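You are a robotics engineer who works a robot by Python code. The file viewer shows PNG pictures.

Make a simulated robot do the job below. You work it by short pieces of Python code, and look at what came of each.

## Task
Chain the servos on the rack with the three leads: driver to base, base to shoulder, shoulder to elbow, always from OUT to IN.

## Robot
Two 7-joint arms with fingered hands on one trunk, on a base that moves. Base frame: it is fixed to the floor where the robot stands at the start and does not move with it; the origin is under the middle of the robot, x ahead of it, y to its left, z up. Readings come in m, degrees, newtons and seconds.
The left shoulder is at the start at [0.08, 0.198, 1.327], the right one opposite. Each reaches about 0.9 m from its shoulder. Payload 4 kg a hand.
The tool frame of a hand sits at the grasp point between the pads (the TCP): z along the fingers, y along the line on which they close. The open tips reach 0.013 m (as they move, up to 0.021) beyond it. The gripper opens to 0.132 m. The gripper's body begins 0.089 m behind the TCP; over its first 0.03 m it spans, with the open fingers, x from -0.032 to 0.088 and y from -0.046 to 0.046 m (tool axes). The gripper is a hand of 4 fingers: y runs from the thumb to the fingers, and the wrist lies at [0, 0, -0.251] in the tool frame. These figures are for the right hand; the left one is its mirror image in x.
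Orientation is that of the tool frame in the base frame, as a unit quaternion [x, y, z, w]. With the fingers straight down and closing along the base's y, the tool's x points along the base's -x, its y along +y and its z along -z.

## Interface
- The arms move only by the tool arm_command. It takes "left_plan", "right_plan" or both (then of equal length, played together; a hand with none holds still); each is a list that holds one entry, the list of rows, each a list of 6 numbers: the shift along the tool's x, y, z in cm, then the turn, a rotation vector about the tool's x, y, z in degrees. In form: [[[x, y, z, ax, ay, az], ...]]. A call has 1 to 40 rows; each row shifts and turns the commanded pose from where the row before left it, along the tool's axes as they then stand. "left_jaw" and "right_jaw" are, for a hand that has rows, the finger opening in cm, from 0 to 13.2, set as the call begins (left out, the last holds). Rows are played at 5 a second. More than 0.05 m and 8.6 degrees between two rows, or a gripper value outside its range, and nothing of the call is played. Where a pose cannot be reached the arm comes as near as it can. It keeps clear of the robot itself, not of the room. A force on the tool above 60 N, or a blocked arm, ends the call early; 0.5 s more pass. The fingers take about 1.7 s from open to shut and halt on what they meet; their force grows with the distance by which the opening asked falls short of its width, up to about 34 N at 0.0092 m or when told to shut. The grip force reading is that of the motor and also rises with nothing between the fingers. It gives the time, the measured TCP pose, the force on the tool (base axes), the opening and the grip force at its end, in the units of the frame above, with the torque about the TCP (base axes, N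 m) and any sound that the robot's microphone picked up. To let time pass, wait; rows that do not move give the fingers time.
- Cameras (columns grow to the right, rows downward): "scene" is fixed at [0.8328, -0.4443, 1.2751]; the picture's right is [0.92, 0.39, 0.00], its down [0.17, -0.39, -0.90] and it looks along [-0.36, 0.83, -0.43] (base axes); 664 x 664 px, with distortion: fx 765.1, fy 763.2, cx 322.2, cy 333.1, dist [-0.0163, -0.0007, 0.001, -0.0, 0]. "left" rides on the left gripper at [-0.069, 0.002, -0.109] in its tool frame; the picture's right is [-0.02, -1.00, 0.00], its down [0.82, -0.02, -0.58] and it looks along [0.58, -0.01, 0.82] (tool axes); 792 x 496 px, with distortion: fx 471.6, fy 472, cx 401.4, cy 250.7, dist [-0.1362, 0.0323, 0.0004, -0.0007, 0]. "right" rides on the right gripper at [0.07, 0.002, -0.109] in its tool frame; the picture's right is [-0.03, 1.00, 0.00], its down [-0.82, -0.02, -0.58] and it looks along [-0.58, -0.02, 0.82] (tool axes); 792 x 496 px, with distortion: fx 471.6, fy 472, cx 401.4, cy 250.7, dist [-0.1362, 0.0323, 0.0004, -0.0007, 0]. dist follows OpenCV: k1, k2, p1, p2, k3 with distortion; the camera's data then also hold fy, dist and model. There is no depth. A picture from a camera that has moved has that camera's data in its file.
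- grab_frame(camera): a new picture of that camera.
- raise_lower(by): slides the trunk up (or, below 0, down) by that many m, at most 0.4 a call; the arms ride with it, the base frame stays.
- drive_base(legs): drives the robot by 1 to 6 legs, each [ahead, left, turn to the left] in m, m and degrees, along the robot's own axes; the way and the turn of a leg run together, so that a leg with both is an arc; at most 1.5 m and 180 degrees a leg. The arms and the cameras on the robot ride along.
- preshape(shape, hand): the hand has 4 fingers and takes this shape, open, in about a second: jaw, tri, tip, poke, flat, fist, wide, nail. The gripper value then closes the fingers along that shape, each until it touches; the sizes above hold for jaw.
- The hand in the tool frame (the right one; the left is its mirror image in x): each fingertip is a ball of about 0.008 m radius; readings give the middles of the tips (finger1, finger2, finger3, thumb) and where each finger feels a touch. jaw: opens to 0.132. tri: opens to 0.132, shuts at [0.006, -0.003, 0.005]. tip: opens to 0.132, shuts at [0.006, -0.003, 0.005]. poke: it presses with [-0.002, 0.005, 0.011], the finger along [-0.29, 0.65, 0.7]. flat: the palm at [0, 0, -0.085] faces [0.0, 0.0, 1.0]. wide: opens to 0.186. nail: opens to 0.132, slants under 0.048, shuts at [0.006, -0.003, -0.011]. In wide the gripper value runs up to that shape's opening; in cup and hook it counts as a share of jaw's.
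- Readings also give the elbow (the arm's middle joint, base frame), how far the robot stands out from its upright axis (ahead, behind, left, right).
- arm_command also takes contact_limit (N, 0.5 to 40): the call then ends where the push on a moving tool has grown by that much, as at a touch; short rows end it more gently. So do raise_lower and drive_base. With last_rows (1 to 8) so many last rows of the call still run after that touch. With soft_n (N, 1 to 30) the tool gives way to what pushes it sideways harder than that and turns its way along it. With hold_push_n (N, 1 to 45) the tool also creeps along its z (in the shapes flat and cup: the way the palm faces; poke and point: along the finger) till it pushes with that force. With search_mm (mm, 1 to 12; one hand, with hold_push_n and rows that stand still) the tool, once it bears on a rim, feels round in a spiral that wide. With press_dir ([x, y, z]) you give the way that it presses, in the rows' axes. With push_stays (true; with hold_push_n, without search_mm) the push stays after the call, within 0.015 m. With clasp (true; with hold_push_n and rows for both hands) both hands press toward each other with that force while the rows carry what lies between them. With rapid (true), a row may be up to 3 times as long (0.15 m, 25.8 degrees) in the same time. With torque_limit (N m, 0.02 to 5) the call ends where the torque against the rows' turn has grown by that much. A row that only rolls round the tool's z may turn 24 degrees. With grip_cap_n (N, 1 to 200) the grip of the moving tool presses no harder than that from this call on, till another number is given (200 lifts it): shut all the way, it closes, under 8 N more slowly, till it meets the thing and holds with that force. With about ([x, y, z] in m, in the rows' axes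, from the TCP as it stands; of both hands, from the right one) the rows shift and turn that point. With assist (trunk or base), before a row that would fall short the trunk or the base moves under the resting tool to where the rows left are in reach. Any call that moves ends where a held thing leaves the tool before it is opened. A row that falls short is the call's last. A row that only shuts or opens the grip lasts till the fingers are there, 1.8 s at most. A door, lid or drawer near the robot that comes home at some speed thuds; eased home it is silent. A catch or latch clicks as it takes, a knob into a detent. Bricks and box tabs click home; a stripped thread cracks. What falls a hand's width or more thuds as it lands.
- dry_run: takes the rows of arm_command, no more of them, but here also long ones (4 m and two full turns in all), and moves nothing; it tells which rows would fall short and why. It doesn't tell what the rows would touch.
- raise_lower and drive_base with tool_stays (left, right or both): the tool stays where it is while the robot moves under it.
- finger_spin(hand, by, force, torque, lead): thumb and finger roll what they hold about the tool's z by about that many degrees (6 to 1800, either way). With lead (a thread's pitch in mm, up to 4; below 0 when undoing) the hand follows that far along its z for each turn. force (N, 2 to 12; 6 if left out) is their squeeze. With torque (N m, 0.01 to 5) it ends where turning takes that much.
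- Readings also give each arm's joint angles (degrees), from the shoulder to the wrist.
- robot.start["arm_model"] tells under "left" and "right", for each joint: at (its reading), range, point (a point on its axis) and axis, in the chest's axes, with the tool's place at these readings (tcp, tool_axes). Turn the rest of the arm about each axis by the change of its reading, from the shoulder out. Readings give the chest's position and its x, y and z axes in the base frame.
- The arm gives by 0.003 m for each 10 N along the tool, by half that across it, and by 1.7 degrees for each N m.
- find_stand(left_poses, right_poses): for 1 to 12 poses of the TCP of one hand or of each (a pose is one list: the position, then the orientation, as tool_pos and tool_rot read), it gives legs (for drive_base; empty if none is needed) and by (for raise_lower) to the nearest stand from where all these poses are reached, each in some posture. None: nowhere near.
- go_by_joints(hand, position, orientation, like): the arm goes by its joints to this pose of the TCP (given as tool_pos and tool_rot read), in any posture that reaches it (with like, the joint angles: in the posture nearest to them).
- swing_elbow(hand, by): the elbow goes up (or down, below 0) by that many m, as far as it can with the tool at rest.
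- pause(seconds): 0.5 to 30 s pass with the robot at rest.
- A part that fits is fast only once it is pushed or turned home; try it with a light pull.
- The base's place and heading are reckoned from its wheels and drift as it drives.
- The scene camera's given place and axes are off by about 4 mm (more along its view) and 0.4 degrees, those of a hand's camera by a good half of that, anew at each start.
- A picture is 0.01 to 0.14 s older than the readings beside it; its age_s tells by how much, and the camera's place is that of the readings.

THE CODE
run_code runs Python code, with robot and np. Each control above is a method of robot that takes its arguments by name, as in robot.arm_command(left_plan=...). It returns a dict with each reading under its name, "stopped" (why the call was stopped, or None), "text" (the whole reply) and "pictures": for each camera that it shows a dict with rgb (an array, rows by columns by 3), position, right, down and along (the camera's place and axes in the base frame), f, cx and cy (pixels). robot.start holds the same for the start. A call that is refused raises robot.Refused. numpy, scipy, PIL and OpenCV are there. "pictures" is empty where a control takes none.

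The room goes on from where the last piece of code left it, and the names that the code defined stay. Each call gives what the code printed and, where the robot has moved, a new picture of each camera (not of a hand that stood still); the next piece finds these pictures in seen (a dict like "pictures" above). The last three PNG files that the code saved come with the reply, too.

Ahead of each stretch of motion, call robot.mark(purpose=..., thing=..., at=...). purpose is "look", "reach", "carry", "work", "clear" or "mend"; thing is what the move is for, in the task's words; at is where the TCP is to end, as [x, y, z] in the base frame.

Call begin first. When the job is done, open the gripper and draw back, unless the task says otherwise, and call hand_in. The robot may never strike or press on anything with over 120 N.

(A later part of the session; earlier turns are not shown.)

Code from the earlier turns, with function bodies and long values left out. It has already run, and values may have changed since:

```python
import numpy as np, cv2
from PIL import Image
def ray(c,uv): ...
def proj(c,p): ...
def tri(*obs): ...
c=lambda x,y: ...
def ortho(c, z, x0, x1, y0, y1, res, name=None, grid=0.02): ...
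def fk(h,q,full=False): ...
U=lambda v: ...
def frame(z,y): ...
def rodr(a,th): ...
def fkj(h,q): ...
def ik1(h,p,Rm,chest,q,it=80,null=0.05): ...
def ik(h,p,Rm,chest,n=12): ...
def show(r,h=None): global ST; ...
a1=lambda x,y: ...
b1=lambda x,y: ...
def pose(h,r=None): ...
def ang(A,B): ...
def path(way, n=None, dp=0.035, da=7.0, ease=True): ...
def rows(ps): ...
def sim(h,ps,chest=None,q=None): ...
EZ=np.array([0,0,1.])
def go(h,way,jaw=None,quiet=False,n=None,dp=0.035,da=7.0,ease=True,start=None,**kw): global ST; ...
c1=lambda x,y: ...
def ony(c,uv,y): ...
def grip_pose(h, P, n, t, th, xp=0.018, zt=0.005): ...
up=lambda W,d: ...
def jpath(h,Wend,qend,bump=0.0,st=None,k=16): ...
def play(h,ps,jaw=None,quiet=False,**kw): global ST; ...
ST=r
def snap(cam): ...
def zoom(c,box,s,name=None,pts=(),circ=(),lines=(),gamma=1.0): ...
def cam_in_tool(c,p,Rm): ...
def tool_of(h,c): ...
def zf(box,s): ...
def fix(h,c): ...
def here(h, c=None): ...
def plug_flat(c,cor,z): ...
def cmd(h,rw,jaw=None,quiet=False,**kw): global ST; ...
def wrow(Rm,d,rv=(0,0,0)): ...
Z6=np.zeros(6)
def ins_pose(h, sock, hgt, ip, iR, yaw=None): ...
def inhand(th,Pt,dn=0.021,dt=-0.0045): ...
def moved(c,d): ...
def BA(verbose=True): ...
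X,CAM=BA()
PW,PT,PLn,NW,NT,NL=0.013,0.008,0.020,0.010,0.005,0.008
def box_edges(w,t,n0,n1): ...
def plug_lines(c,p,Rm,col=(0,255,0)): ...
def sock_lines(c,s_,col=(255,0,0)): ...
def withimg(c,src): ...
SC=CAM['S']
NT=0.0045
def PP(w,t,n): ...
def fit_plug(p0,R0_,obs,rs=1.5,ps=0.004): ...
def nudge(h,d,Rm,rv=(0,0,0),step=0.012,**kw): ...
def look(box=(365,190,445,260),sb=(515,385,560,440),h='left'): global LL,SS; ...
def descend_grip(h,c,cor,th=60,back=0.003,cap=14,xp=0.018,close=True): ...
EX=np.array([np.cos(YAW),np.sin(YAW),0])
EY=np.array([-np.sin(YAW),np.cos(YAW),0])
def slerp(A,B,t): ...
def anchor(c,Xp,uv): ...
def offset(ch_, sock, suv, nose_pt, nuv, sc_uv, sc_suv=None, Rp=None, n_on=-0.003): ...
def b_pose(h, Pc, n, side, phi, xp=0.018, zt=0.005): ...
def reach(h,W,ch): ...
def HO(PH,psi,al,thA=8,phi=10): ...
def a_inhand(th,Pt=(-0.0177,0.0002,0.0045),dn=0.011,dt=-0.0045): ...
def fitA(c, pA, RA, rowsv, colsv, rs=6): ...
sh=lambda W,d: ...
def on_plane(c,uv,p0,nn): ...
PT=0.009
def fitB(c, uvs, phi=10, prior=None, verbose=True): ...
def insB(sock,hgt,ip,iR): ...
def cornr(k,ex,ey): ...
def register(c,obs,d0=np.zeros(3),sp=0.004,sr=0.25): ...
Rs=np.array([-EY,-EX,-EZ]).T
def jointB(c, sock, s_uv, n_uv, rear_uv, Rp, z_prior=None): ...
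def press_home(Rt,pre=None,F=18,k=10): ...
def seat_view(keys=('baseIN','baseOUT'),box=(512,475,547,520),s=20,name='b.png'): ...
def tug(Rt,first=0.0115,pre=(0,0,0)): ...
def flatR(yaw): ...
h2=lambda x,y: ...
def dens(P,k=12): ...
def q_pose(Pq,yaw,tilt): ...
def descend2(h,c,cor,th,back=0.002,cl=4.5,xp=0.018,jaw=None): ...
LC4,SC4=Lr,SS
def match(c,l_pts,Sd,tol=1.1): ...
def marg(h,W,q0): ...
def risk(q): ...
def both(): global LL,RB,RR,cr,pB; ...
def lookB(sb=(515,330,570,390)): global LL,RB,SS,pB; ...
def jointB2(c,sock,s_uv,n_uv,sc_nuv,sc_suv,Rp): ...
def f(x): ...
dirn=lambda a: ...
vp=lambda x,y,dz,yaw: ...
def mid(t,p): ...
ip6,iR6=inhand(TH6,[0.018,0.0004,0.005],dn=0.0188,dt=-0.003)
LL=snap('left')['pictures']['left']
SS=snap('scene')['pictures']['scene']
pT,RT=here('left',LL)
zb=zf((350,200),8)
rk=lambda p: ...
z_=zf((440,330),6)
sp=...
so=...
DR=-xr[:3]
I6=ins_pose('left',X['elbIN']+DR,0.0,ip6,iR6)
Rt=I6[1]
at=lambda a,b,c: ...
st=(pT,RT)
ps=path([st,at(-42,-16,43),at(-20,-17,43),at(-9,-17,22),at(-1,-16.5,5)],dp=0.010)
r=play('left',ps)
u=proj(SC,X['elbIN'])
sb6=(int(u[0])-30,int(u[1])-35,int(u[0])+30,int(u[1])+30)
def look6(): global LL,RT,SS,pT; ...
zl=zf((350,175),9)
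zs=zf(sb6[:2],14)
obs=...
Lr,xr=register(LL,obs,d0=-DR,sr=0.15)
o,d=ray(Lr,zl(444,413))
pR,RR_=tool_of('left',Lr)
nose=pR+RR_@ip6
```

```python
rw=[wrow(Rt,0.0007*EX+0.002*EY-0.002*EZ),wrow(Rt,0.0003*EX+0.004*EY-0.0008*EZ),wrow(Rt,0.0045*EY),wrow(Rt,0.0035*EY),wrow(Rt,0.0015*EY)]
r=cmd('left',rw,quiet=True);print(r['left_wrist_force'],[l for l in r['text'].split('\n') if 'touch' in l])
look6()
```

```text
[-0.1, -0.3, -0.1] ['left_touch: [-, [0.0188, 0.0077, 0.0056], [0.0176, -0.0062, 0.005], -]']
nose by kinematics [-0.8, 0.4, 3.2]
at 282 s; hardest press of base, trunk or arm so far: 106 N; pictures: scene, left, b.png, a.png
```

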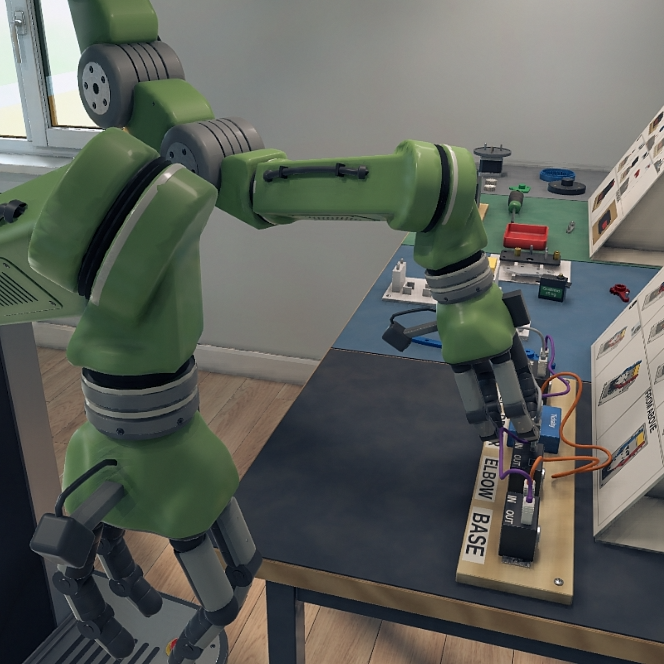

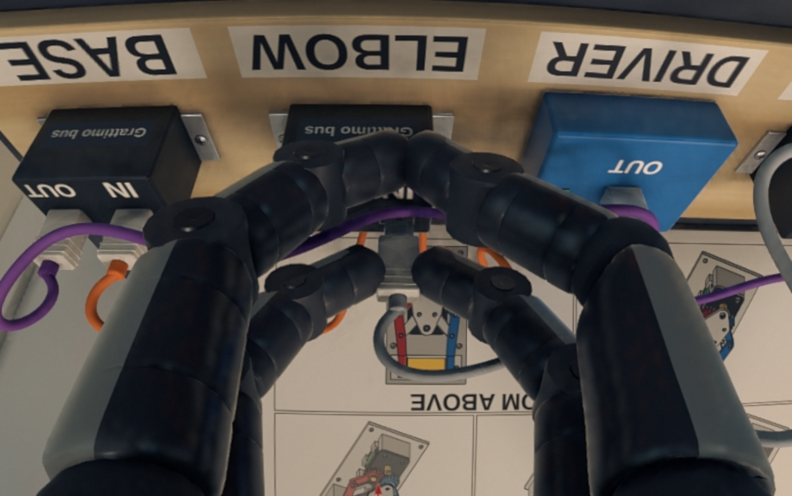

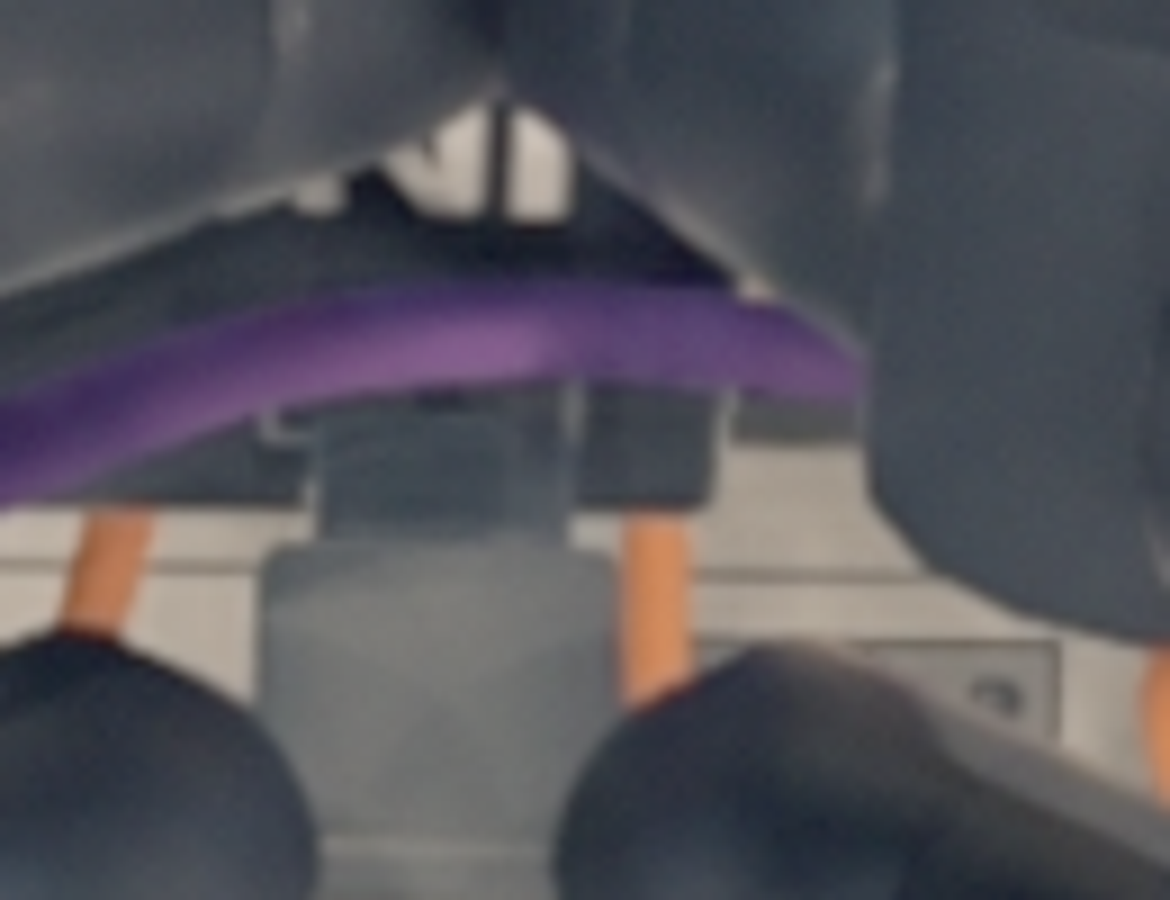

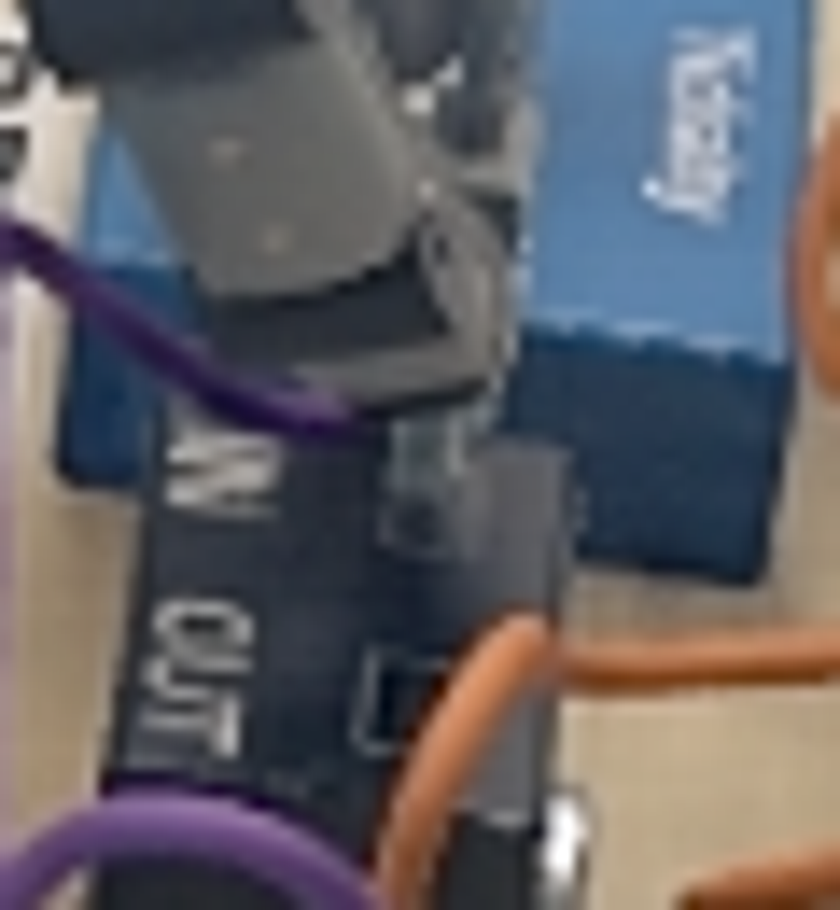

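```python
obs=[(cornr('elbIN',1,-1),zl(268,436)),(X['bs'],(201,138.5))]
ca=anchor(LL,cornr('elbIN',1,-1),zl(268,436))
print('far right corner predicted',(proj(ca,cornr('elbIN',1,1))-[350,175]+.5)*9-.5)
o,d=ray(ca,zl(444,414))
for zz in (2,2.5,3,3.5):
    p=o+d*(X['elbIN'][2]+zz*1e-3-o[2])/d[2]+EX*NT/2;print(zz,rk(p),'scene px',((proj(SC,p-EY*0.005)-sb6[:2]+.5)*14-.5).round())
print('socket in scene',((proj(SC,X['elbIN'])-sb6[:2]+.5)*14-.5).round())
sp=dens([zs(*p) for p in [(0,228),(60,275),(130,335),(200,385),(260,412),(310,422),(345,420),(370,405)]])
for uv in [(0,455),(100,415),(200,380),(300,352),(400,337),(500,331),(600,331),(700,340),(800,355)]:
    res=[tri((ca,zl(*uv)),(SC,tuple(s_))) for s_ in sp];e=np.array([sum(x[1]) for x in res]);i=int(np.argmin(e))
    o,d=ray(ca,zl(*uv))
    print(uv,i//12,rk(res[i][0]),e[i],'| along the ray',[rk(o+d*(X['elbIN'][2]+zz*1e-3-o[2])/d[2]) for zz in (2,4,6,8)])
```

```text
far right corner predicted [574.4601 441.4646]
2 [1.2, 0.8, 2.0] scene px [450. 516.]
2.5 [0.5, 0.8, 2.5] scene px [441. 509.]
3 [-0.2, 0.8, 3.0] scene px [432. 501.]
3.5 [-0.9, 0.8, 3.5] scene px [422. 494.]
socket in scene [433. 505.]
(0, 455) 3 [-19.2, -13.7, 16.9] 0.0 | along the ray [[2.1, -16.0, 2.0], [-0.8, -15.7, 4.0], [-3.6, -15.4, 6.0], [-6.5, -15.0, 8.0]]
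(100, 415) 4 [-17.6, -10.7, 14.1] 0.0 | along the ray [[-0.6, -12.1, 2.0], [-3.4, -11.8, 4.0], [-6.2, -11.6, 6.0], [-9.0, -11.4, 8.0]]
(200, 380) 5 [-15.6, -7.6, 11.2] 0.0 | along the ray [[-3.0, -8.3, 2.0], [-5.7, -8.1, 4.0], [-8.5, -8.0, 6.0], [-11.2, -7.8, 8.0]]
(300, 352) 5 [-13.5, -4.3, 8.4] 0.0 | along the ray [[-4.8, -4.6, 2.0], [-7.5, -4.5, 4.0], [-10.2, -4.4, 6.0], [-12.9, -4.4, 8.0]]
(400, 337) 6 [-11.1, -0.9, 5.9] 0.0 | along the ray [[-5.8, -0.9, 2.0], [-8.5, -0.9, 4.0], [-11.2, -0.9, 6.0], [-13.9, -0.9, 8.0]]
(500, 331) 6 [-8.5, 2.7, 3.7] 0.0 | along the ray [[-6.3, 2.7, 2.0], [-9.0, 2.6, 4.0], [-11.6, 2.5, 6.0], [-14.3, 2.5, 8.0]]
(600, 331) 7 [-6.6, 6.3, 2.1] 0.2 | along the ray [[-6.4, 6.3, 2.0], [-9.1, 6.2, 4.0], [-11.7, 6.0, 6.0], [-14.4, 5.8, 8.0]]
(700, 340) 7 [-5.1, 10.1, 1.3] 0.2 | along the ray [[-6.0, 10.0, 2.0], [-8.7, 9.8, 4.0], [-11.3, 9.5, 6.0], [-14.0, 9.3, 8.0]]
(800, 355) 7 [-4.5, 13.4, 0.3] 2.2 | along the ray [[-5.2, 13.7, 2.0], [-7.9, 13.4, 4.0], [-10.6, 13.1, 6.0], [-13.3, 12.8, 8.0]]
at 282 s; hardest press of base, trunk or arm so far: 106 N; pictures: none, as the robot has not moved
```

```python
robot.mark(purpose='work',thing='push the grey plug into the elbow servo IN socket',at=[float(v) for v in I6[0]-0.008*EZ])
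rw=[wrow(Rt,-0.0008*EY-0.0006*EZ)]+[wrow(Rt,-0.0015*EZ)]*7
r=cmd('left',rw,contact_limit=6)
look6()
```

```text
time: 284.9
left_tool_pos: [0.7559, 0.2333, 0.8624]
left_tool_rot: [0.978, 0.051, 0.2, -0.014]
left_wrist_force: [-0.3, 0.6, 3.4]
left_wrist_torque: [0.0, -0.01, 0.01]
left_width: 0.0027
left_grip_force: 14.3
left_shape: tip
left_fingertips: [[-0.018, 0.0035, 0.0044], [0.0179, 0.012, 0.0052], [0.0178, -0.0112, 0.006], [-0.0184, -0.0053, 0.004]]
left_touch: [-, [0.0181, 0.0062, 0.006], [0.0178, -0.0067, 0.0054], -]
left_joint angles: [-21.1, 14.9, 36.7, 48.5, 18.0, -95.1, -34.4]
left_elbow: [0.3684, 0.3319, 1.0764]
left joints allow a turn about the tool's z of: [140.0, -210.0]
chest position: [0.107, 0.2035, 1.3154]
hardest press of base, trunk or arm so far: 106 N
stops so far: 1
stopped in row 8 (left hand): the force on the tool changed by as much as was asked; the commanded pose now lies on the row's line, as far along as the tool got
nose by kinematics [0.0, -1.3, -3.7]
at 285 s; hardest press of base, trunk or arm so far: 106 N; pictures: scene, left, b.png, a.png
```

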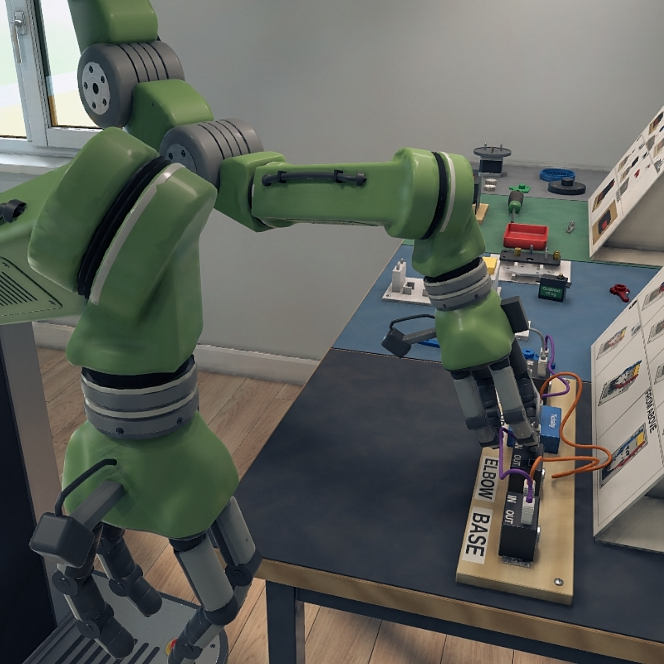

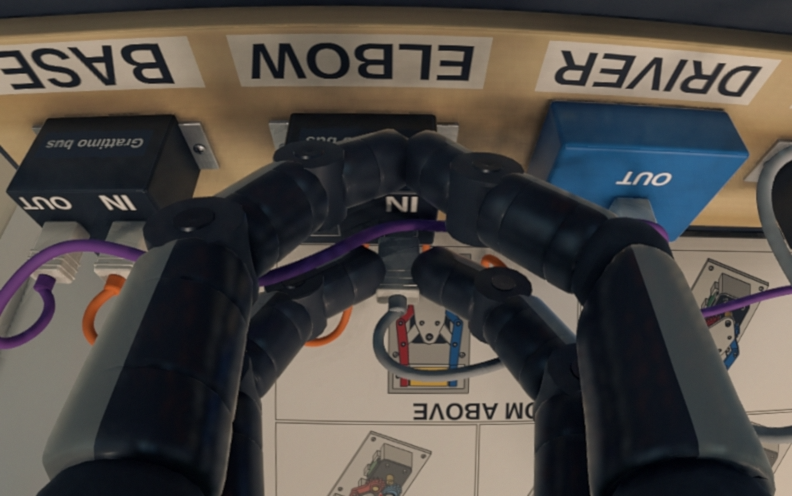

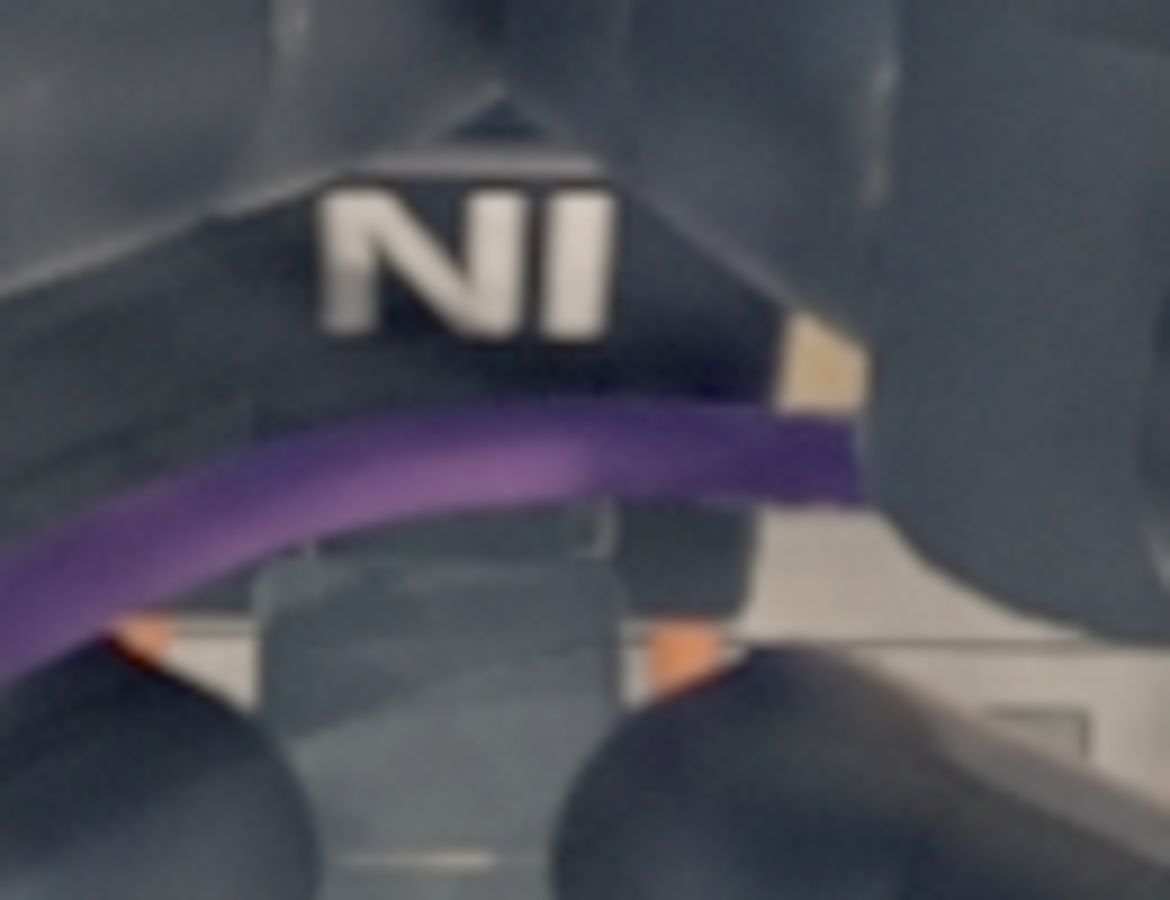

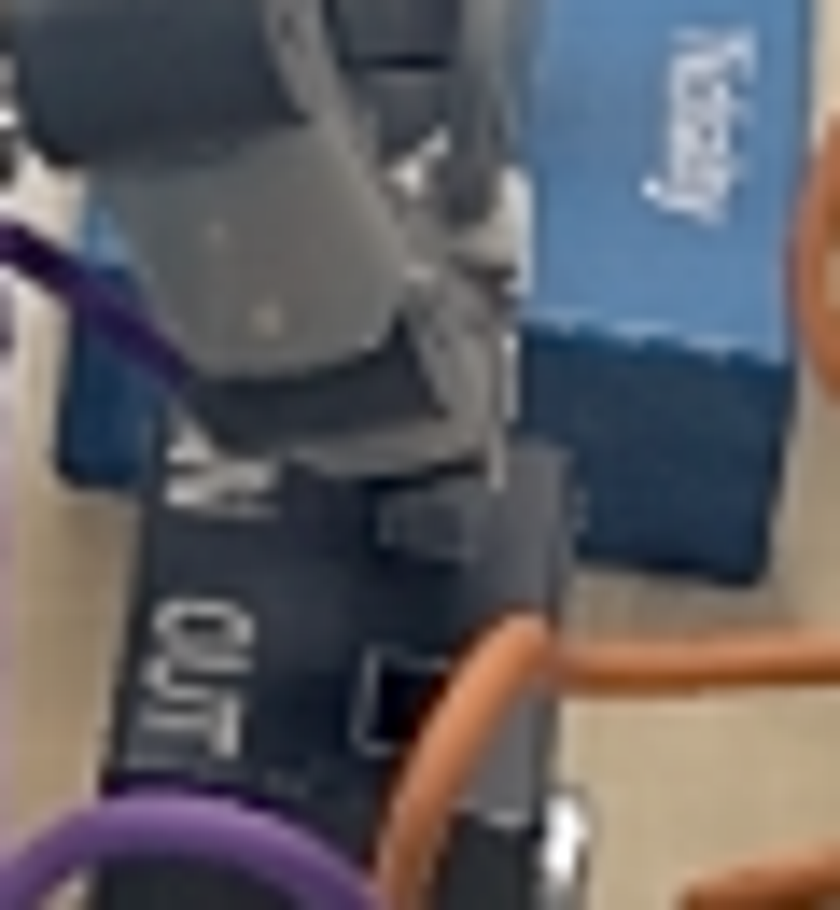

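```python
ok=press_home(Rt,pre=-0.0008*EX+0.0004*EY)
print(ok,[l for l in ST['text'].split('\n') if 'leant' in l])
look6()
```

```text
time: 287.6
left_tool_pos: [0.755, 0.2349, 0.8548]
left_tool_rot: [0.977, 0.053, 0.208, -0.013]
left_wrist_force: [-3.0, 2.0, 17.1]
left_mean force: [-2.09, 1.19, 14.81]
left_wrist_torque: [0.04, -0.34, 0.03]
left_width: 0.003
left_grip_force: 25.1
left_shape: tip
left_fingertips: [[-0.018, 0.0035, 0.0044], [0.0181, 0.0119, 0.0051], [0.0173, -0.01, 0.0032], [-0.0184, -0.0053, 0.004]]
left_touch: [-, [0.018, 0.0064, 0.004], [0.0178, -0.0058, 0.0036], -]
left_joint angles: [-21.1, 15.2, 35.3, 48.1, 16.4, -92.3, -35.0]
left_elbow: [0.3637, 0.3338, 1.0756]
left joints allow a turn about the tool's z of: [130.0, -210.0]
chest position: [0.104, 0.2021, 1.3155]
heard: snap
hardest press of base, trunk or arm so far: 106 N
stops so far: 1
True []
nose by kinematics [0.2, -1.0, -11.3]
at 288 s; hardest press of base, trunk or arm so far: 106 N; pictures: scene, left, b.png, a.png
```

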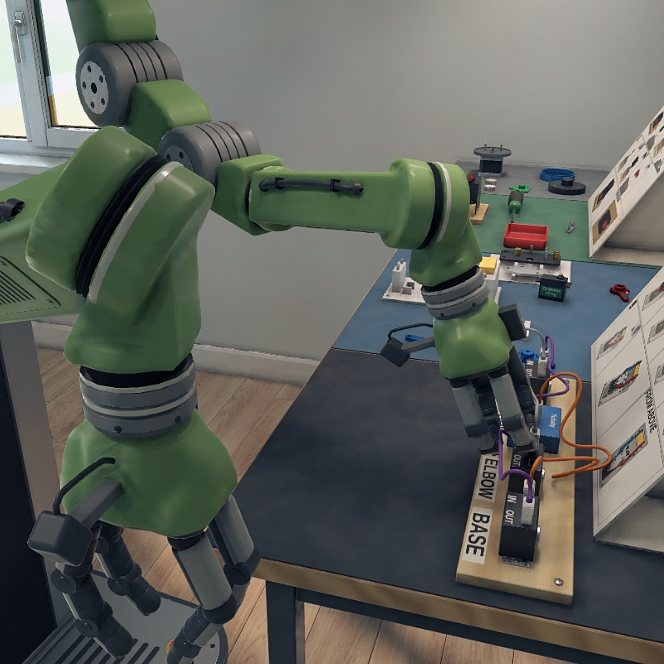

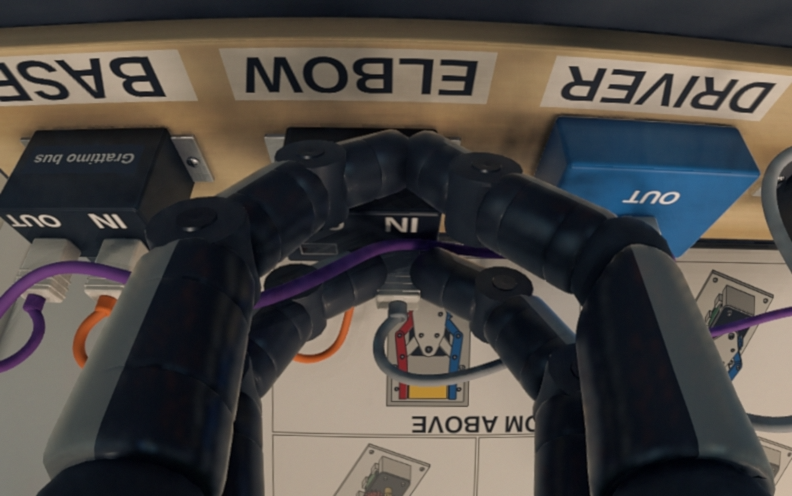

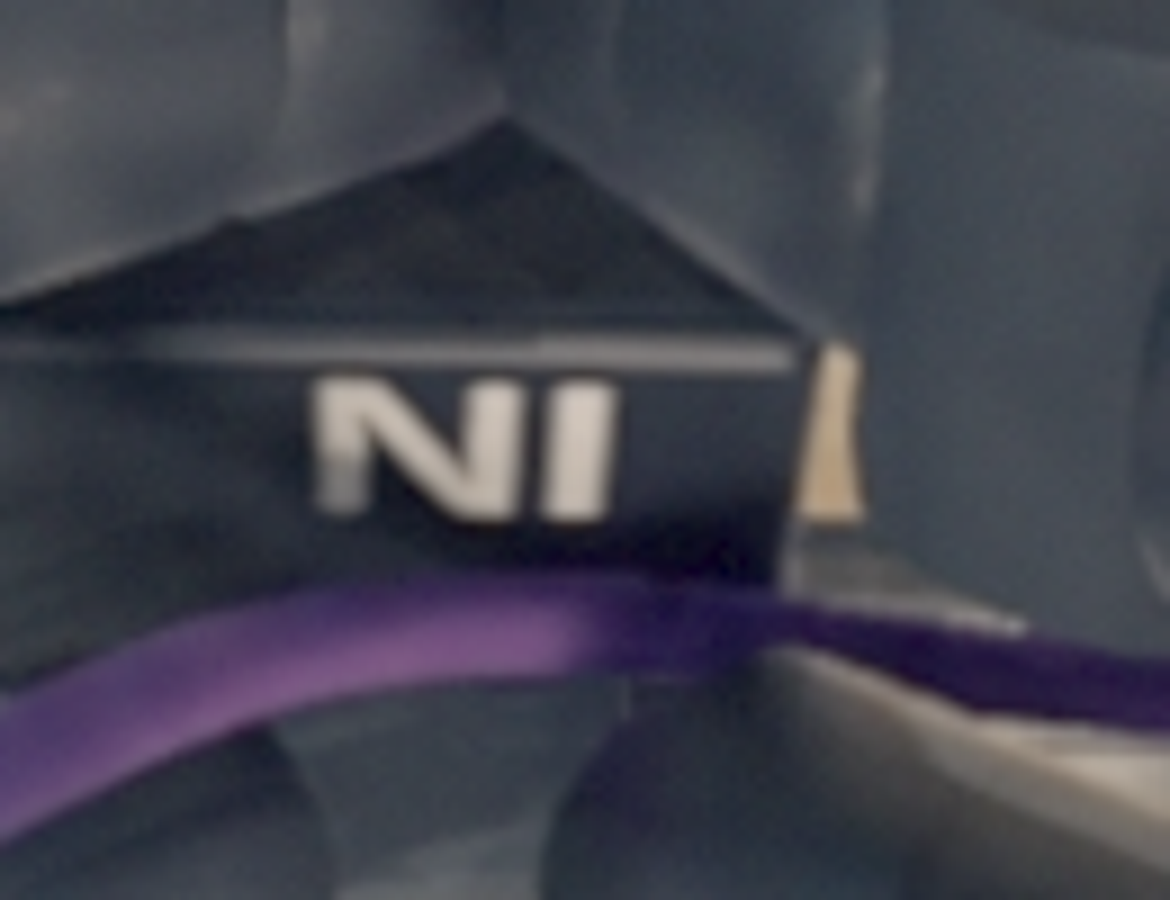

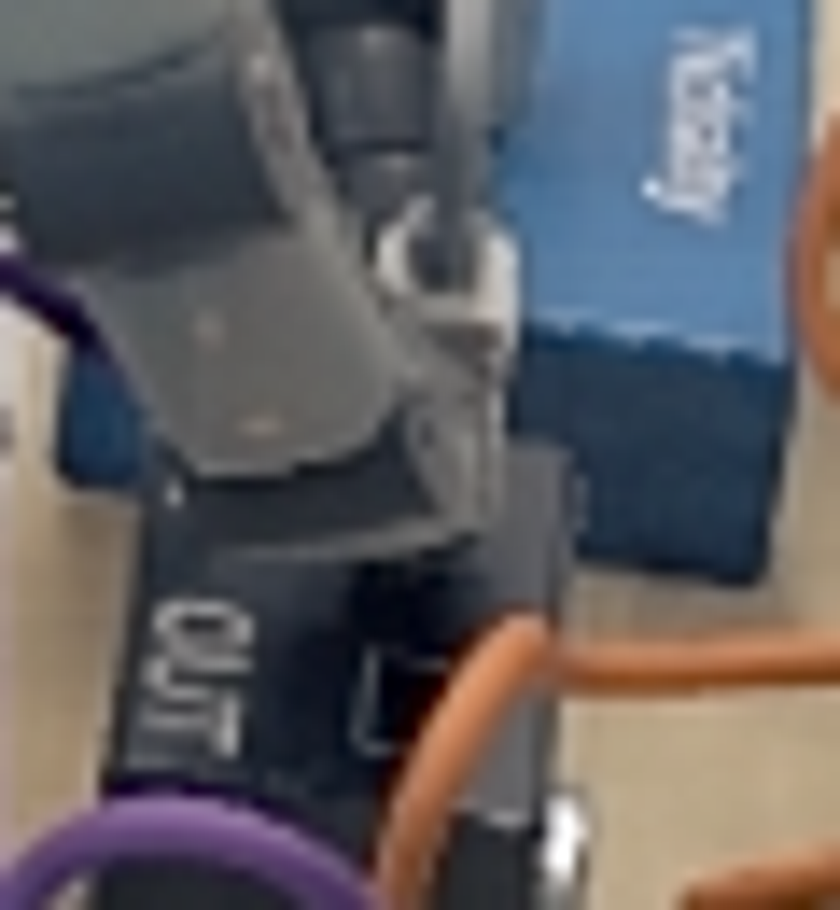

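```python
r=tug(Rt,0.0135)
print([l for l in r['text'].split('\n') if 'heard' in l or 'touch' in l or 'leant' in l])
look6()
```

```text
[2.27, 0.43, 0.48] [0.7557, 0.2342, 0.8563]
1.5 [2.93, -1.18, -1.22] [0.7556, 0.2344, 0.8566] False
0.7 [2.79, -1.61, -3.01] [0.7554, 0.2345, 0.8568] False
['left_touch: [-, [0.018, 0.0068, 0.005], [0.0184, -0.0057, 0.0053], -]']
nose by kinematics [-0.5, -0.1, -9.4]
at 291 s; hardest press of base, trunk or arm so far: 106 N; pictures: scene, b.png, a.png
```

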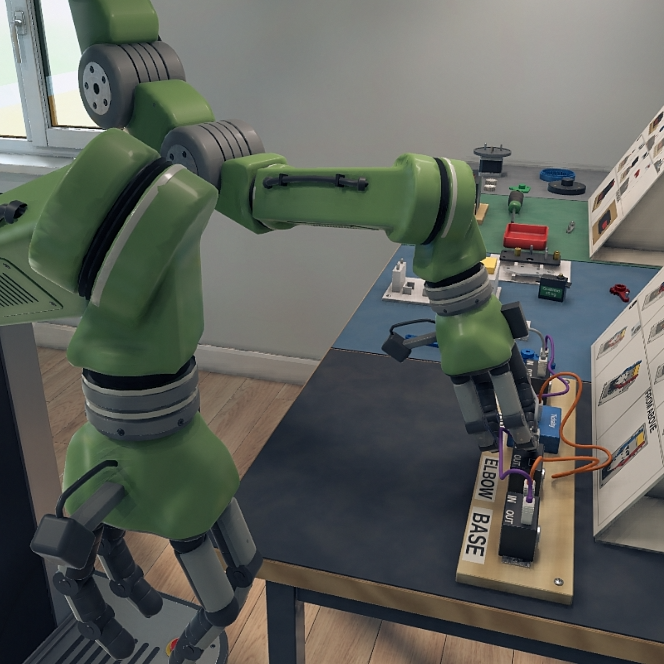

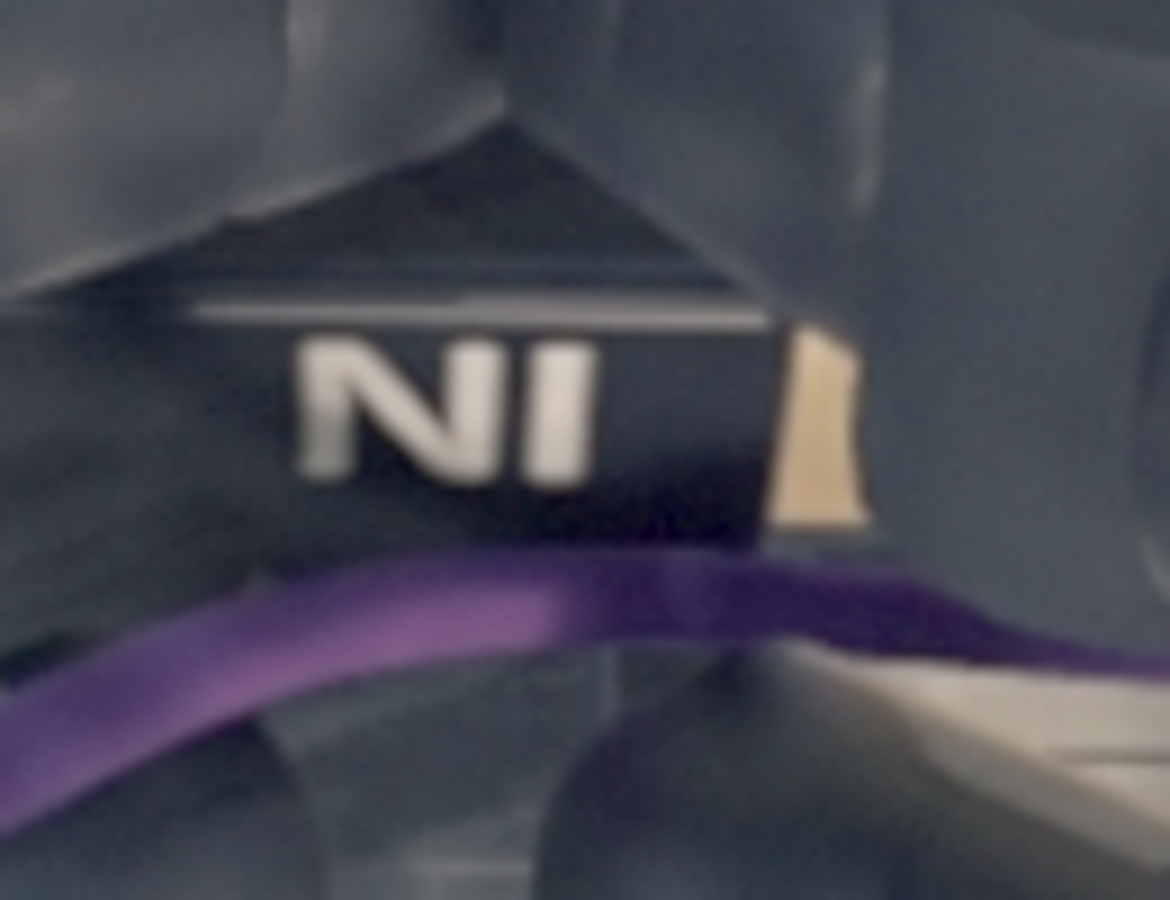

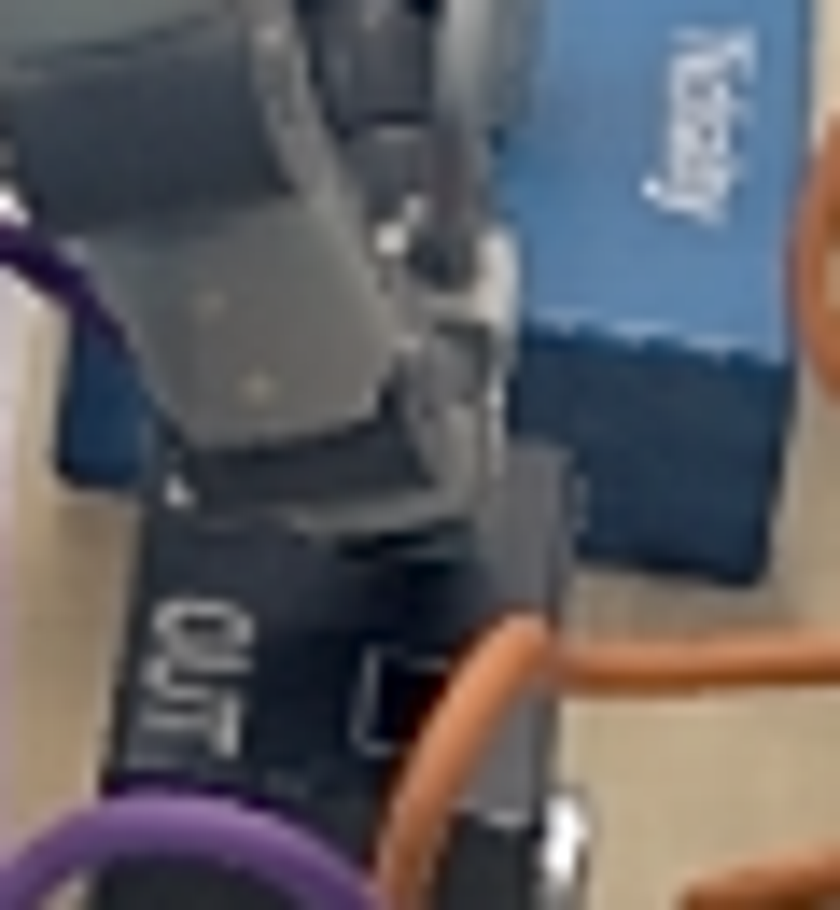

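```python
st=here('left');zt=Rt[:,2]
Wf=sh(st,-0.10*zt-0.05*EX)
robot.mark(purpose='clear',thing='grey plug in the elbow servo IN socket',at=[float(v) for v in Wf[0]])
r=cmd('left',[wrow(Rt,-0.001*EZ+0.0005*EX),Z6,Z6],jaw=2.2,quiet=True);print(r['left_wrist_force'],'heard' in r['text'])
st=here('left')
ps=path([st,sh(st,-0.03*zt),sh(st,-0.06*zt-0.004*EX)],dp=0.015)
r=play('left',ps,contact_limit=4);print([l for l in r['text'].split('\n') if 'leant' in l or 'heard' in l])
LL=snap('left')['pictures']['left'];SS=snap('scene')['pictures']['scene']
zoom(SS,(420,280,630,540),5,'a.png',gamma=0.8);zoom(LL,(0,0,792,496),2,'c.png',gamma=0.8)
```

```text
[-0.4, 0.9, 0.5] False
time: 295.3
left_tool_pos: [0.7277, 0.2302, 0.9125]
left_tool_rot: [0.979, 0.053, 0.198, -0.014]
left_wrist_force: [-0.6, 0.4, 0.4]
left_wrist_torque: [-0.02, 0.01, 0.04]
left_width: 0.0219
left_grip_force: 0.1
left_shape: tip
left_fingertips: [[-0.0177, 0.0187, 0.0045], [0.0186, 0.019, 0.0055], [0.0173, -0.0186, 0.0051], [-0.0174, -0.0181, 0.0049]]
left_joint angles: [-22.6, 7.7, 47.1, 54.1, 23.2, -107.5, -28.8]
left_elbow: [0.3507, 0.3324, 1.0811]
left joints allow a turn about the tool's z of: [140.0, -200.0]
chest position: [0.1072, 0.2038, 1.3151]
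hardest press of base, trunk or arm so far: 106 N
stops so far: 1
stopped: None err mm [ 0.6 -0.9 -1.6] deg 0.22
[]
at 295 s; hardest press of base, trunk or arm so far: 106 N; pictures: scene, left, a.png, c.png
```

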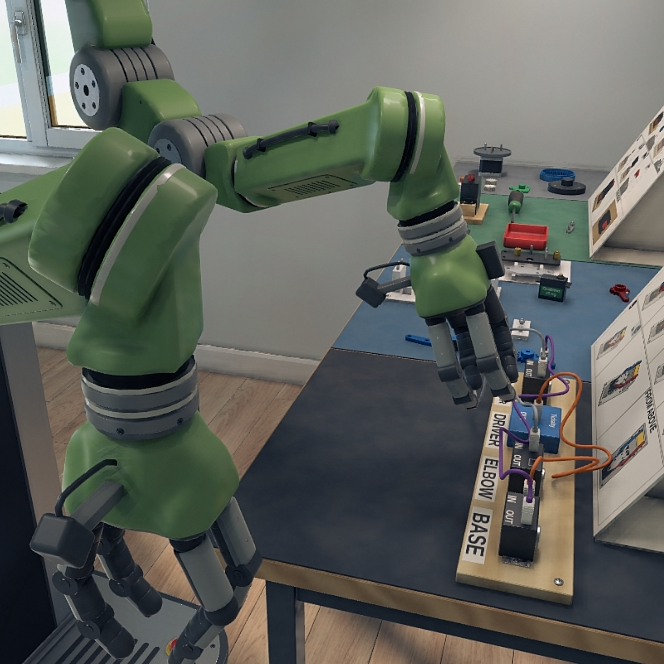

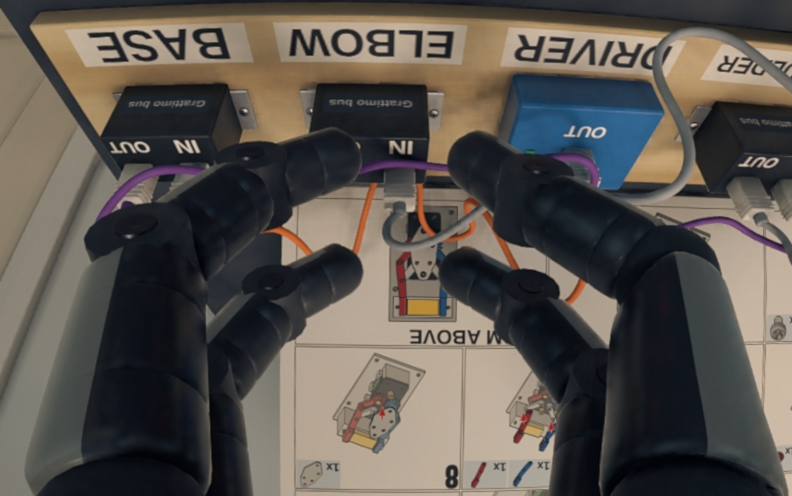

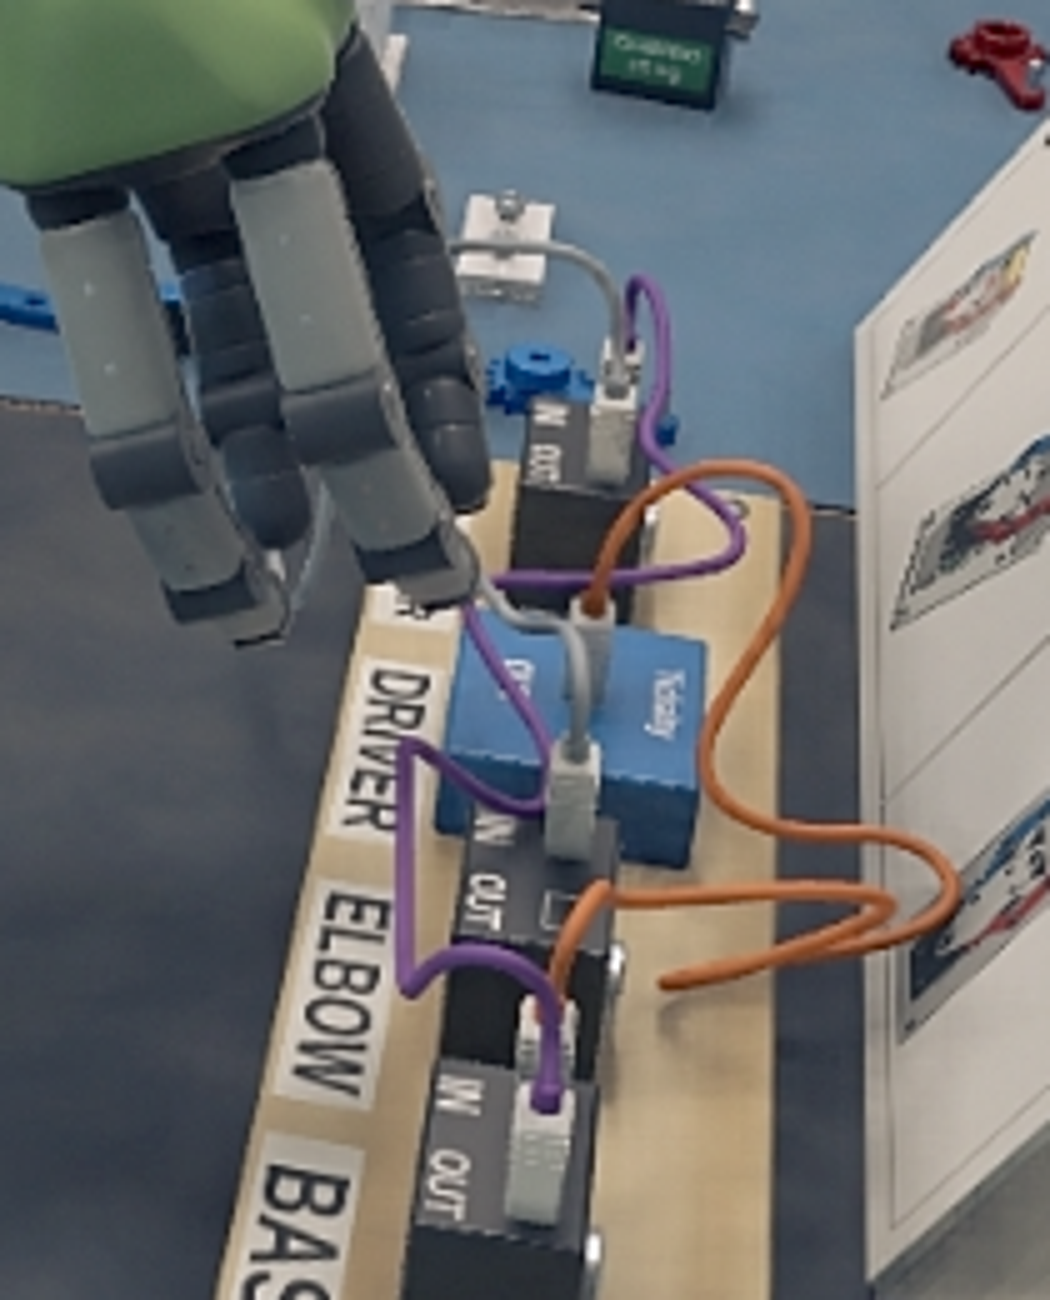

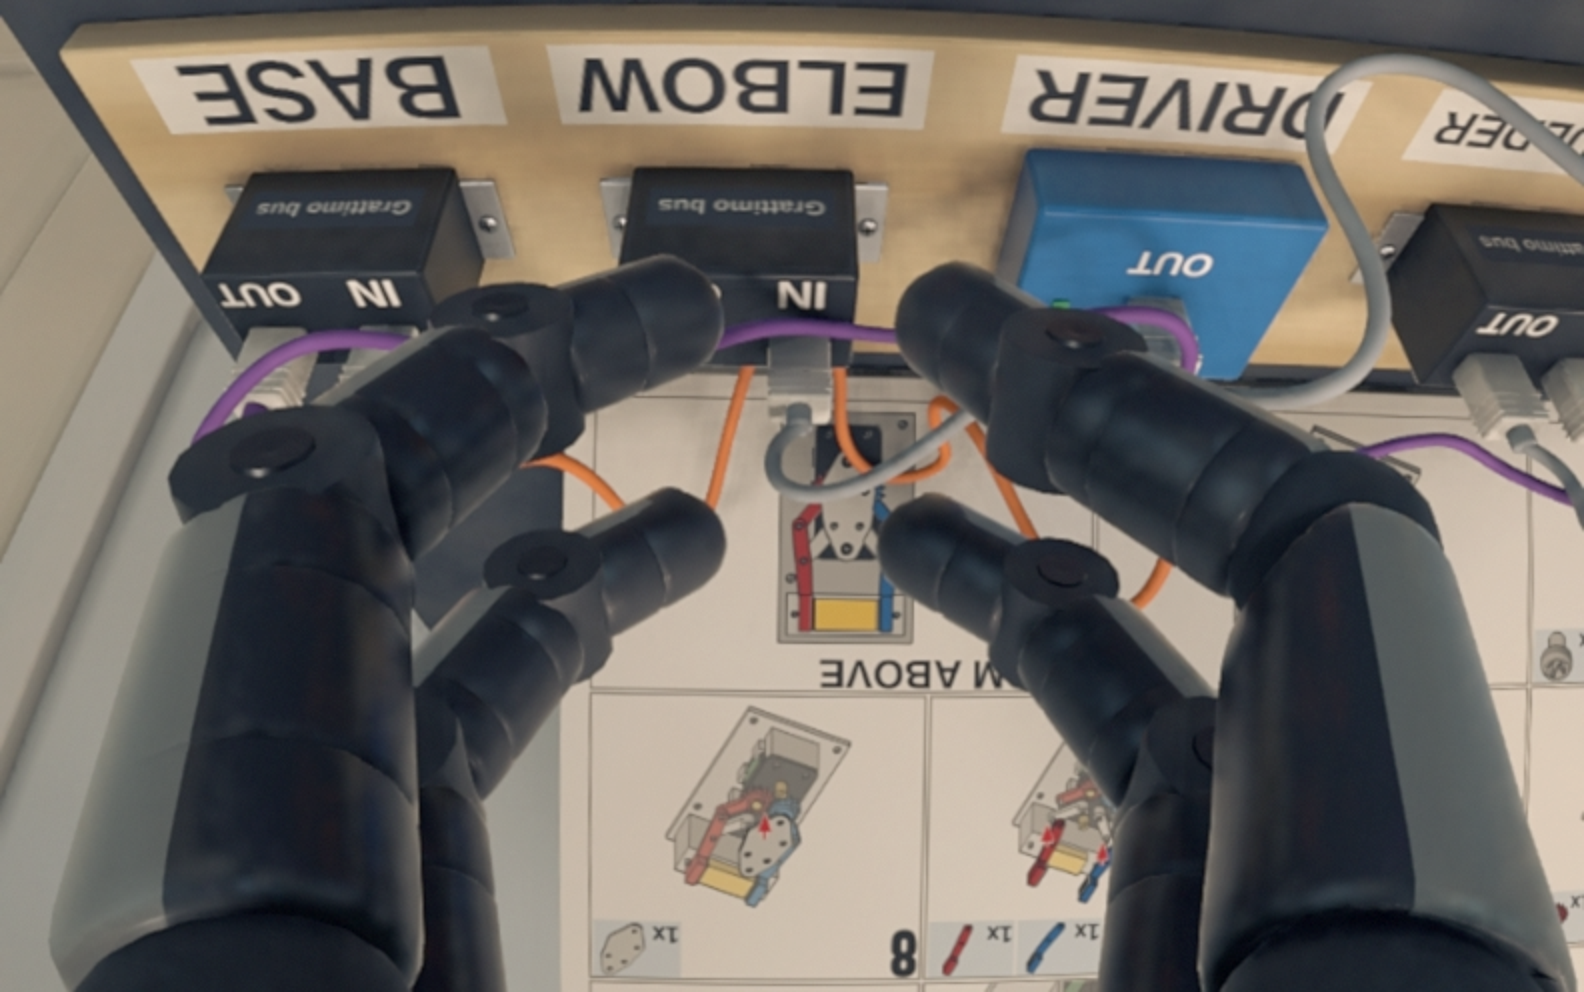

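```python
st=here('left',LL)
Wf=(np.array([0.61,0.245,0.975]),st[1])
ps=path([st,sh(st,np.array([-0.025,0.002,0.03])),Wf],dp=0.022);S=sim('left',ps);print(S[[0,-1]].round(0))
d_=robot.dry_run(left_plan=[rows(ps)])['text'];print(d_)
if 'every row' in d_:
    robot.mark(purpose='clear',thing='the chained servos on the rack',at=[float(v) for v in Wf[0]])
    rl=rows(ps)
    r=robot.arm_command(left_plan=[rl],right_plan=[[[0.0]*6 for _ in rl]],left_jaw=9.0,right_jaw=9.0);show(r)
    fr=[snap('scene')['pictures']['scene']['rgb'].astype(float) for k in range(4)]
    SS=dict(SS);SS['rgb']=np.clip(np.mean(fr,0),0,255).astype(np.uint8)
    LL=snap('left')['pictures']['left']
    ims=[]
    for keys in (('shIN','shOUT'),('drvOUT','elbIN'),('baseIN','baseOUT')):
        u=proj(SC,np.mean([X[k] for k in keys],0)+0.01*EZ);box=(int(u[0])-16,int(u[1])-32,int(u[0])+16,int(u[1])+32)
        L=[]
        for k in keys: L+=[(proj(SC,X[k]-0.008*EZ+Rs@e0),proj(SC,X[k]-0.008*EZ+Rs@e1),(0,255,0)) for e0,e1 in box_edges(PW,PT,-NL-PLn,-NL)]
        ims.append(zoom(SS,box,14,gamma=0.75,lines=L))
    Image.fromarray(np.hstack(ims)).save('b.png')
    zoom(SS,(420,280,630,560),5,'a.png',gamma=0.8);zoom(LL,(0,0,792,496),2,'c.png',gamma=0.8)
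```

```text
[[ -22.    6.   52.   49.   22. -105.  -30.    0.]
 [ -27.  -21.   70.   73.   33. -128.  -16.    0.]]
every row is in reach
left fingertips at the last pose, as now bent (base frame): [[0.596, 0.226, 0.963], [0.629, 0.23, 0.977], [0.625, 0.268, 0.977], [0.592, 0.264, 0.963]]
time: 298.0
left_tool_pos: [0.6089, 0.2466, 0.9749]
left_tool_rot: [0.979, 0.053, 0.198, -0.014]
left_wrist_force: [-0.3, -0.8, -0.1]
left_wrist_torque: [0.02, 0.0, 0.0]
left_width: 0.0874
left_grip_force: 0.1
left_shape: tip
left_fingertips: [[-0.0176, 0.0531, 0.0052], [0.0186, 0.0527, 0.0055], [0.0178, -0.0529, 0.0057], [-0.0181, -0.0533, 0.0057]]
left_joint angles: [-27.3, -20.8, 69.4, 73.8, 33.4, -129.0, -15.5]
left_elbow: [0.2645, 0.3611, 1.0741]
right_tool_pos: [0.6067, -0.15, 0.9111]
right_tool_rot: [0.745, -0.667, 0.01, 0.01]
right_wrist_force: [0.4, 0.4, -1.1]
right_wrist_torque: [0.02, -0.02, 0.03]
right_width: 0.0874
right_grip_force: 0.0
right_shape: tip
right_fingertips: [[0.018, 0.052, 0.0057], [-0.0185, 0.0523, 0.005], [-0.0184, -0.0521, 0.0059], [0.0188, -0.0535, 0.0057]]
right_joint angles: [19.7, -5.6, 65.0, 50.4, 124.1, 140.4, -80.7]
right_elbow: [0.3241, -0.0448, 1.0905]
left joints allow a turn about the tool's z of: [170.0, -190.0]
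right joints allow a turn about the tool's z of: [270.0, -100.0]
trunk travel left (down, up): [-0.725, 0.115]
robot x, y, heading: [0.1069, 0.2069, 0.2]
stands out: [0.579, 0.275, 0.301, 0.447]
chest position: [0.1074, 0.204, 1.3162]
chest axes: [[1.0, 0.0042, -0.0019], [-0.0042, 1.0, 0.0007], [0.0019, -0.0007, 1.0]]
hardest press of base, trunk or arm so far: 106 N
stops so far: 1
at 298 s; hardest press of base, trunk or arm so far: 106 N; pictures: scene, right, left, b.png, a.png, c.png
```

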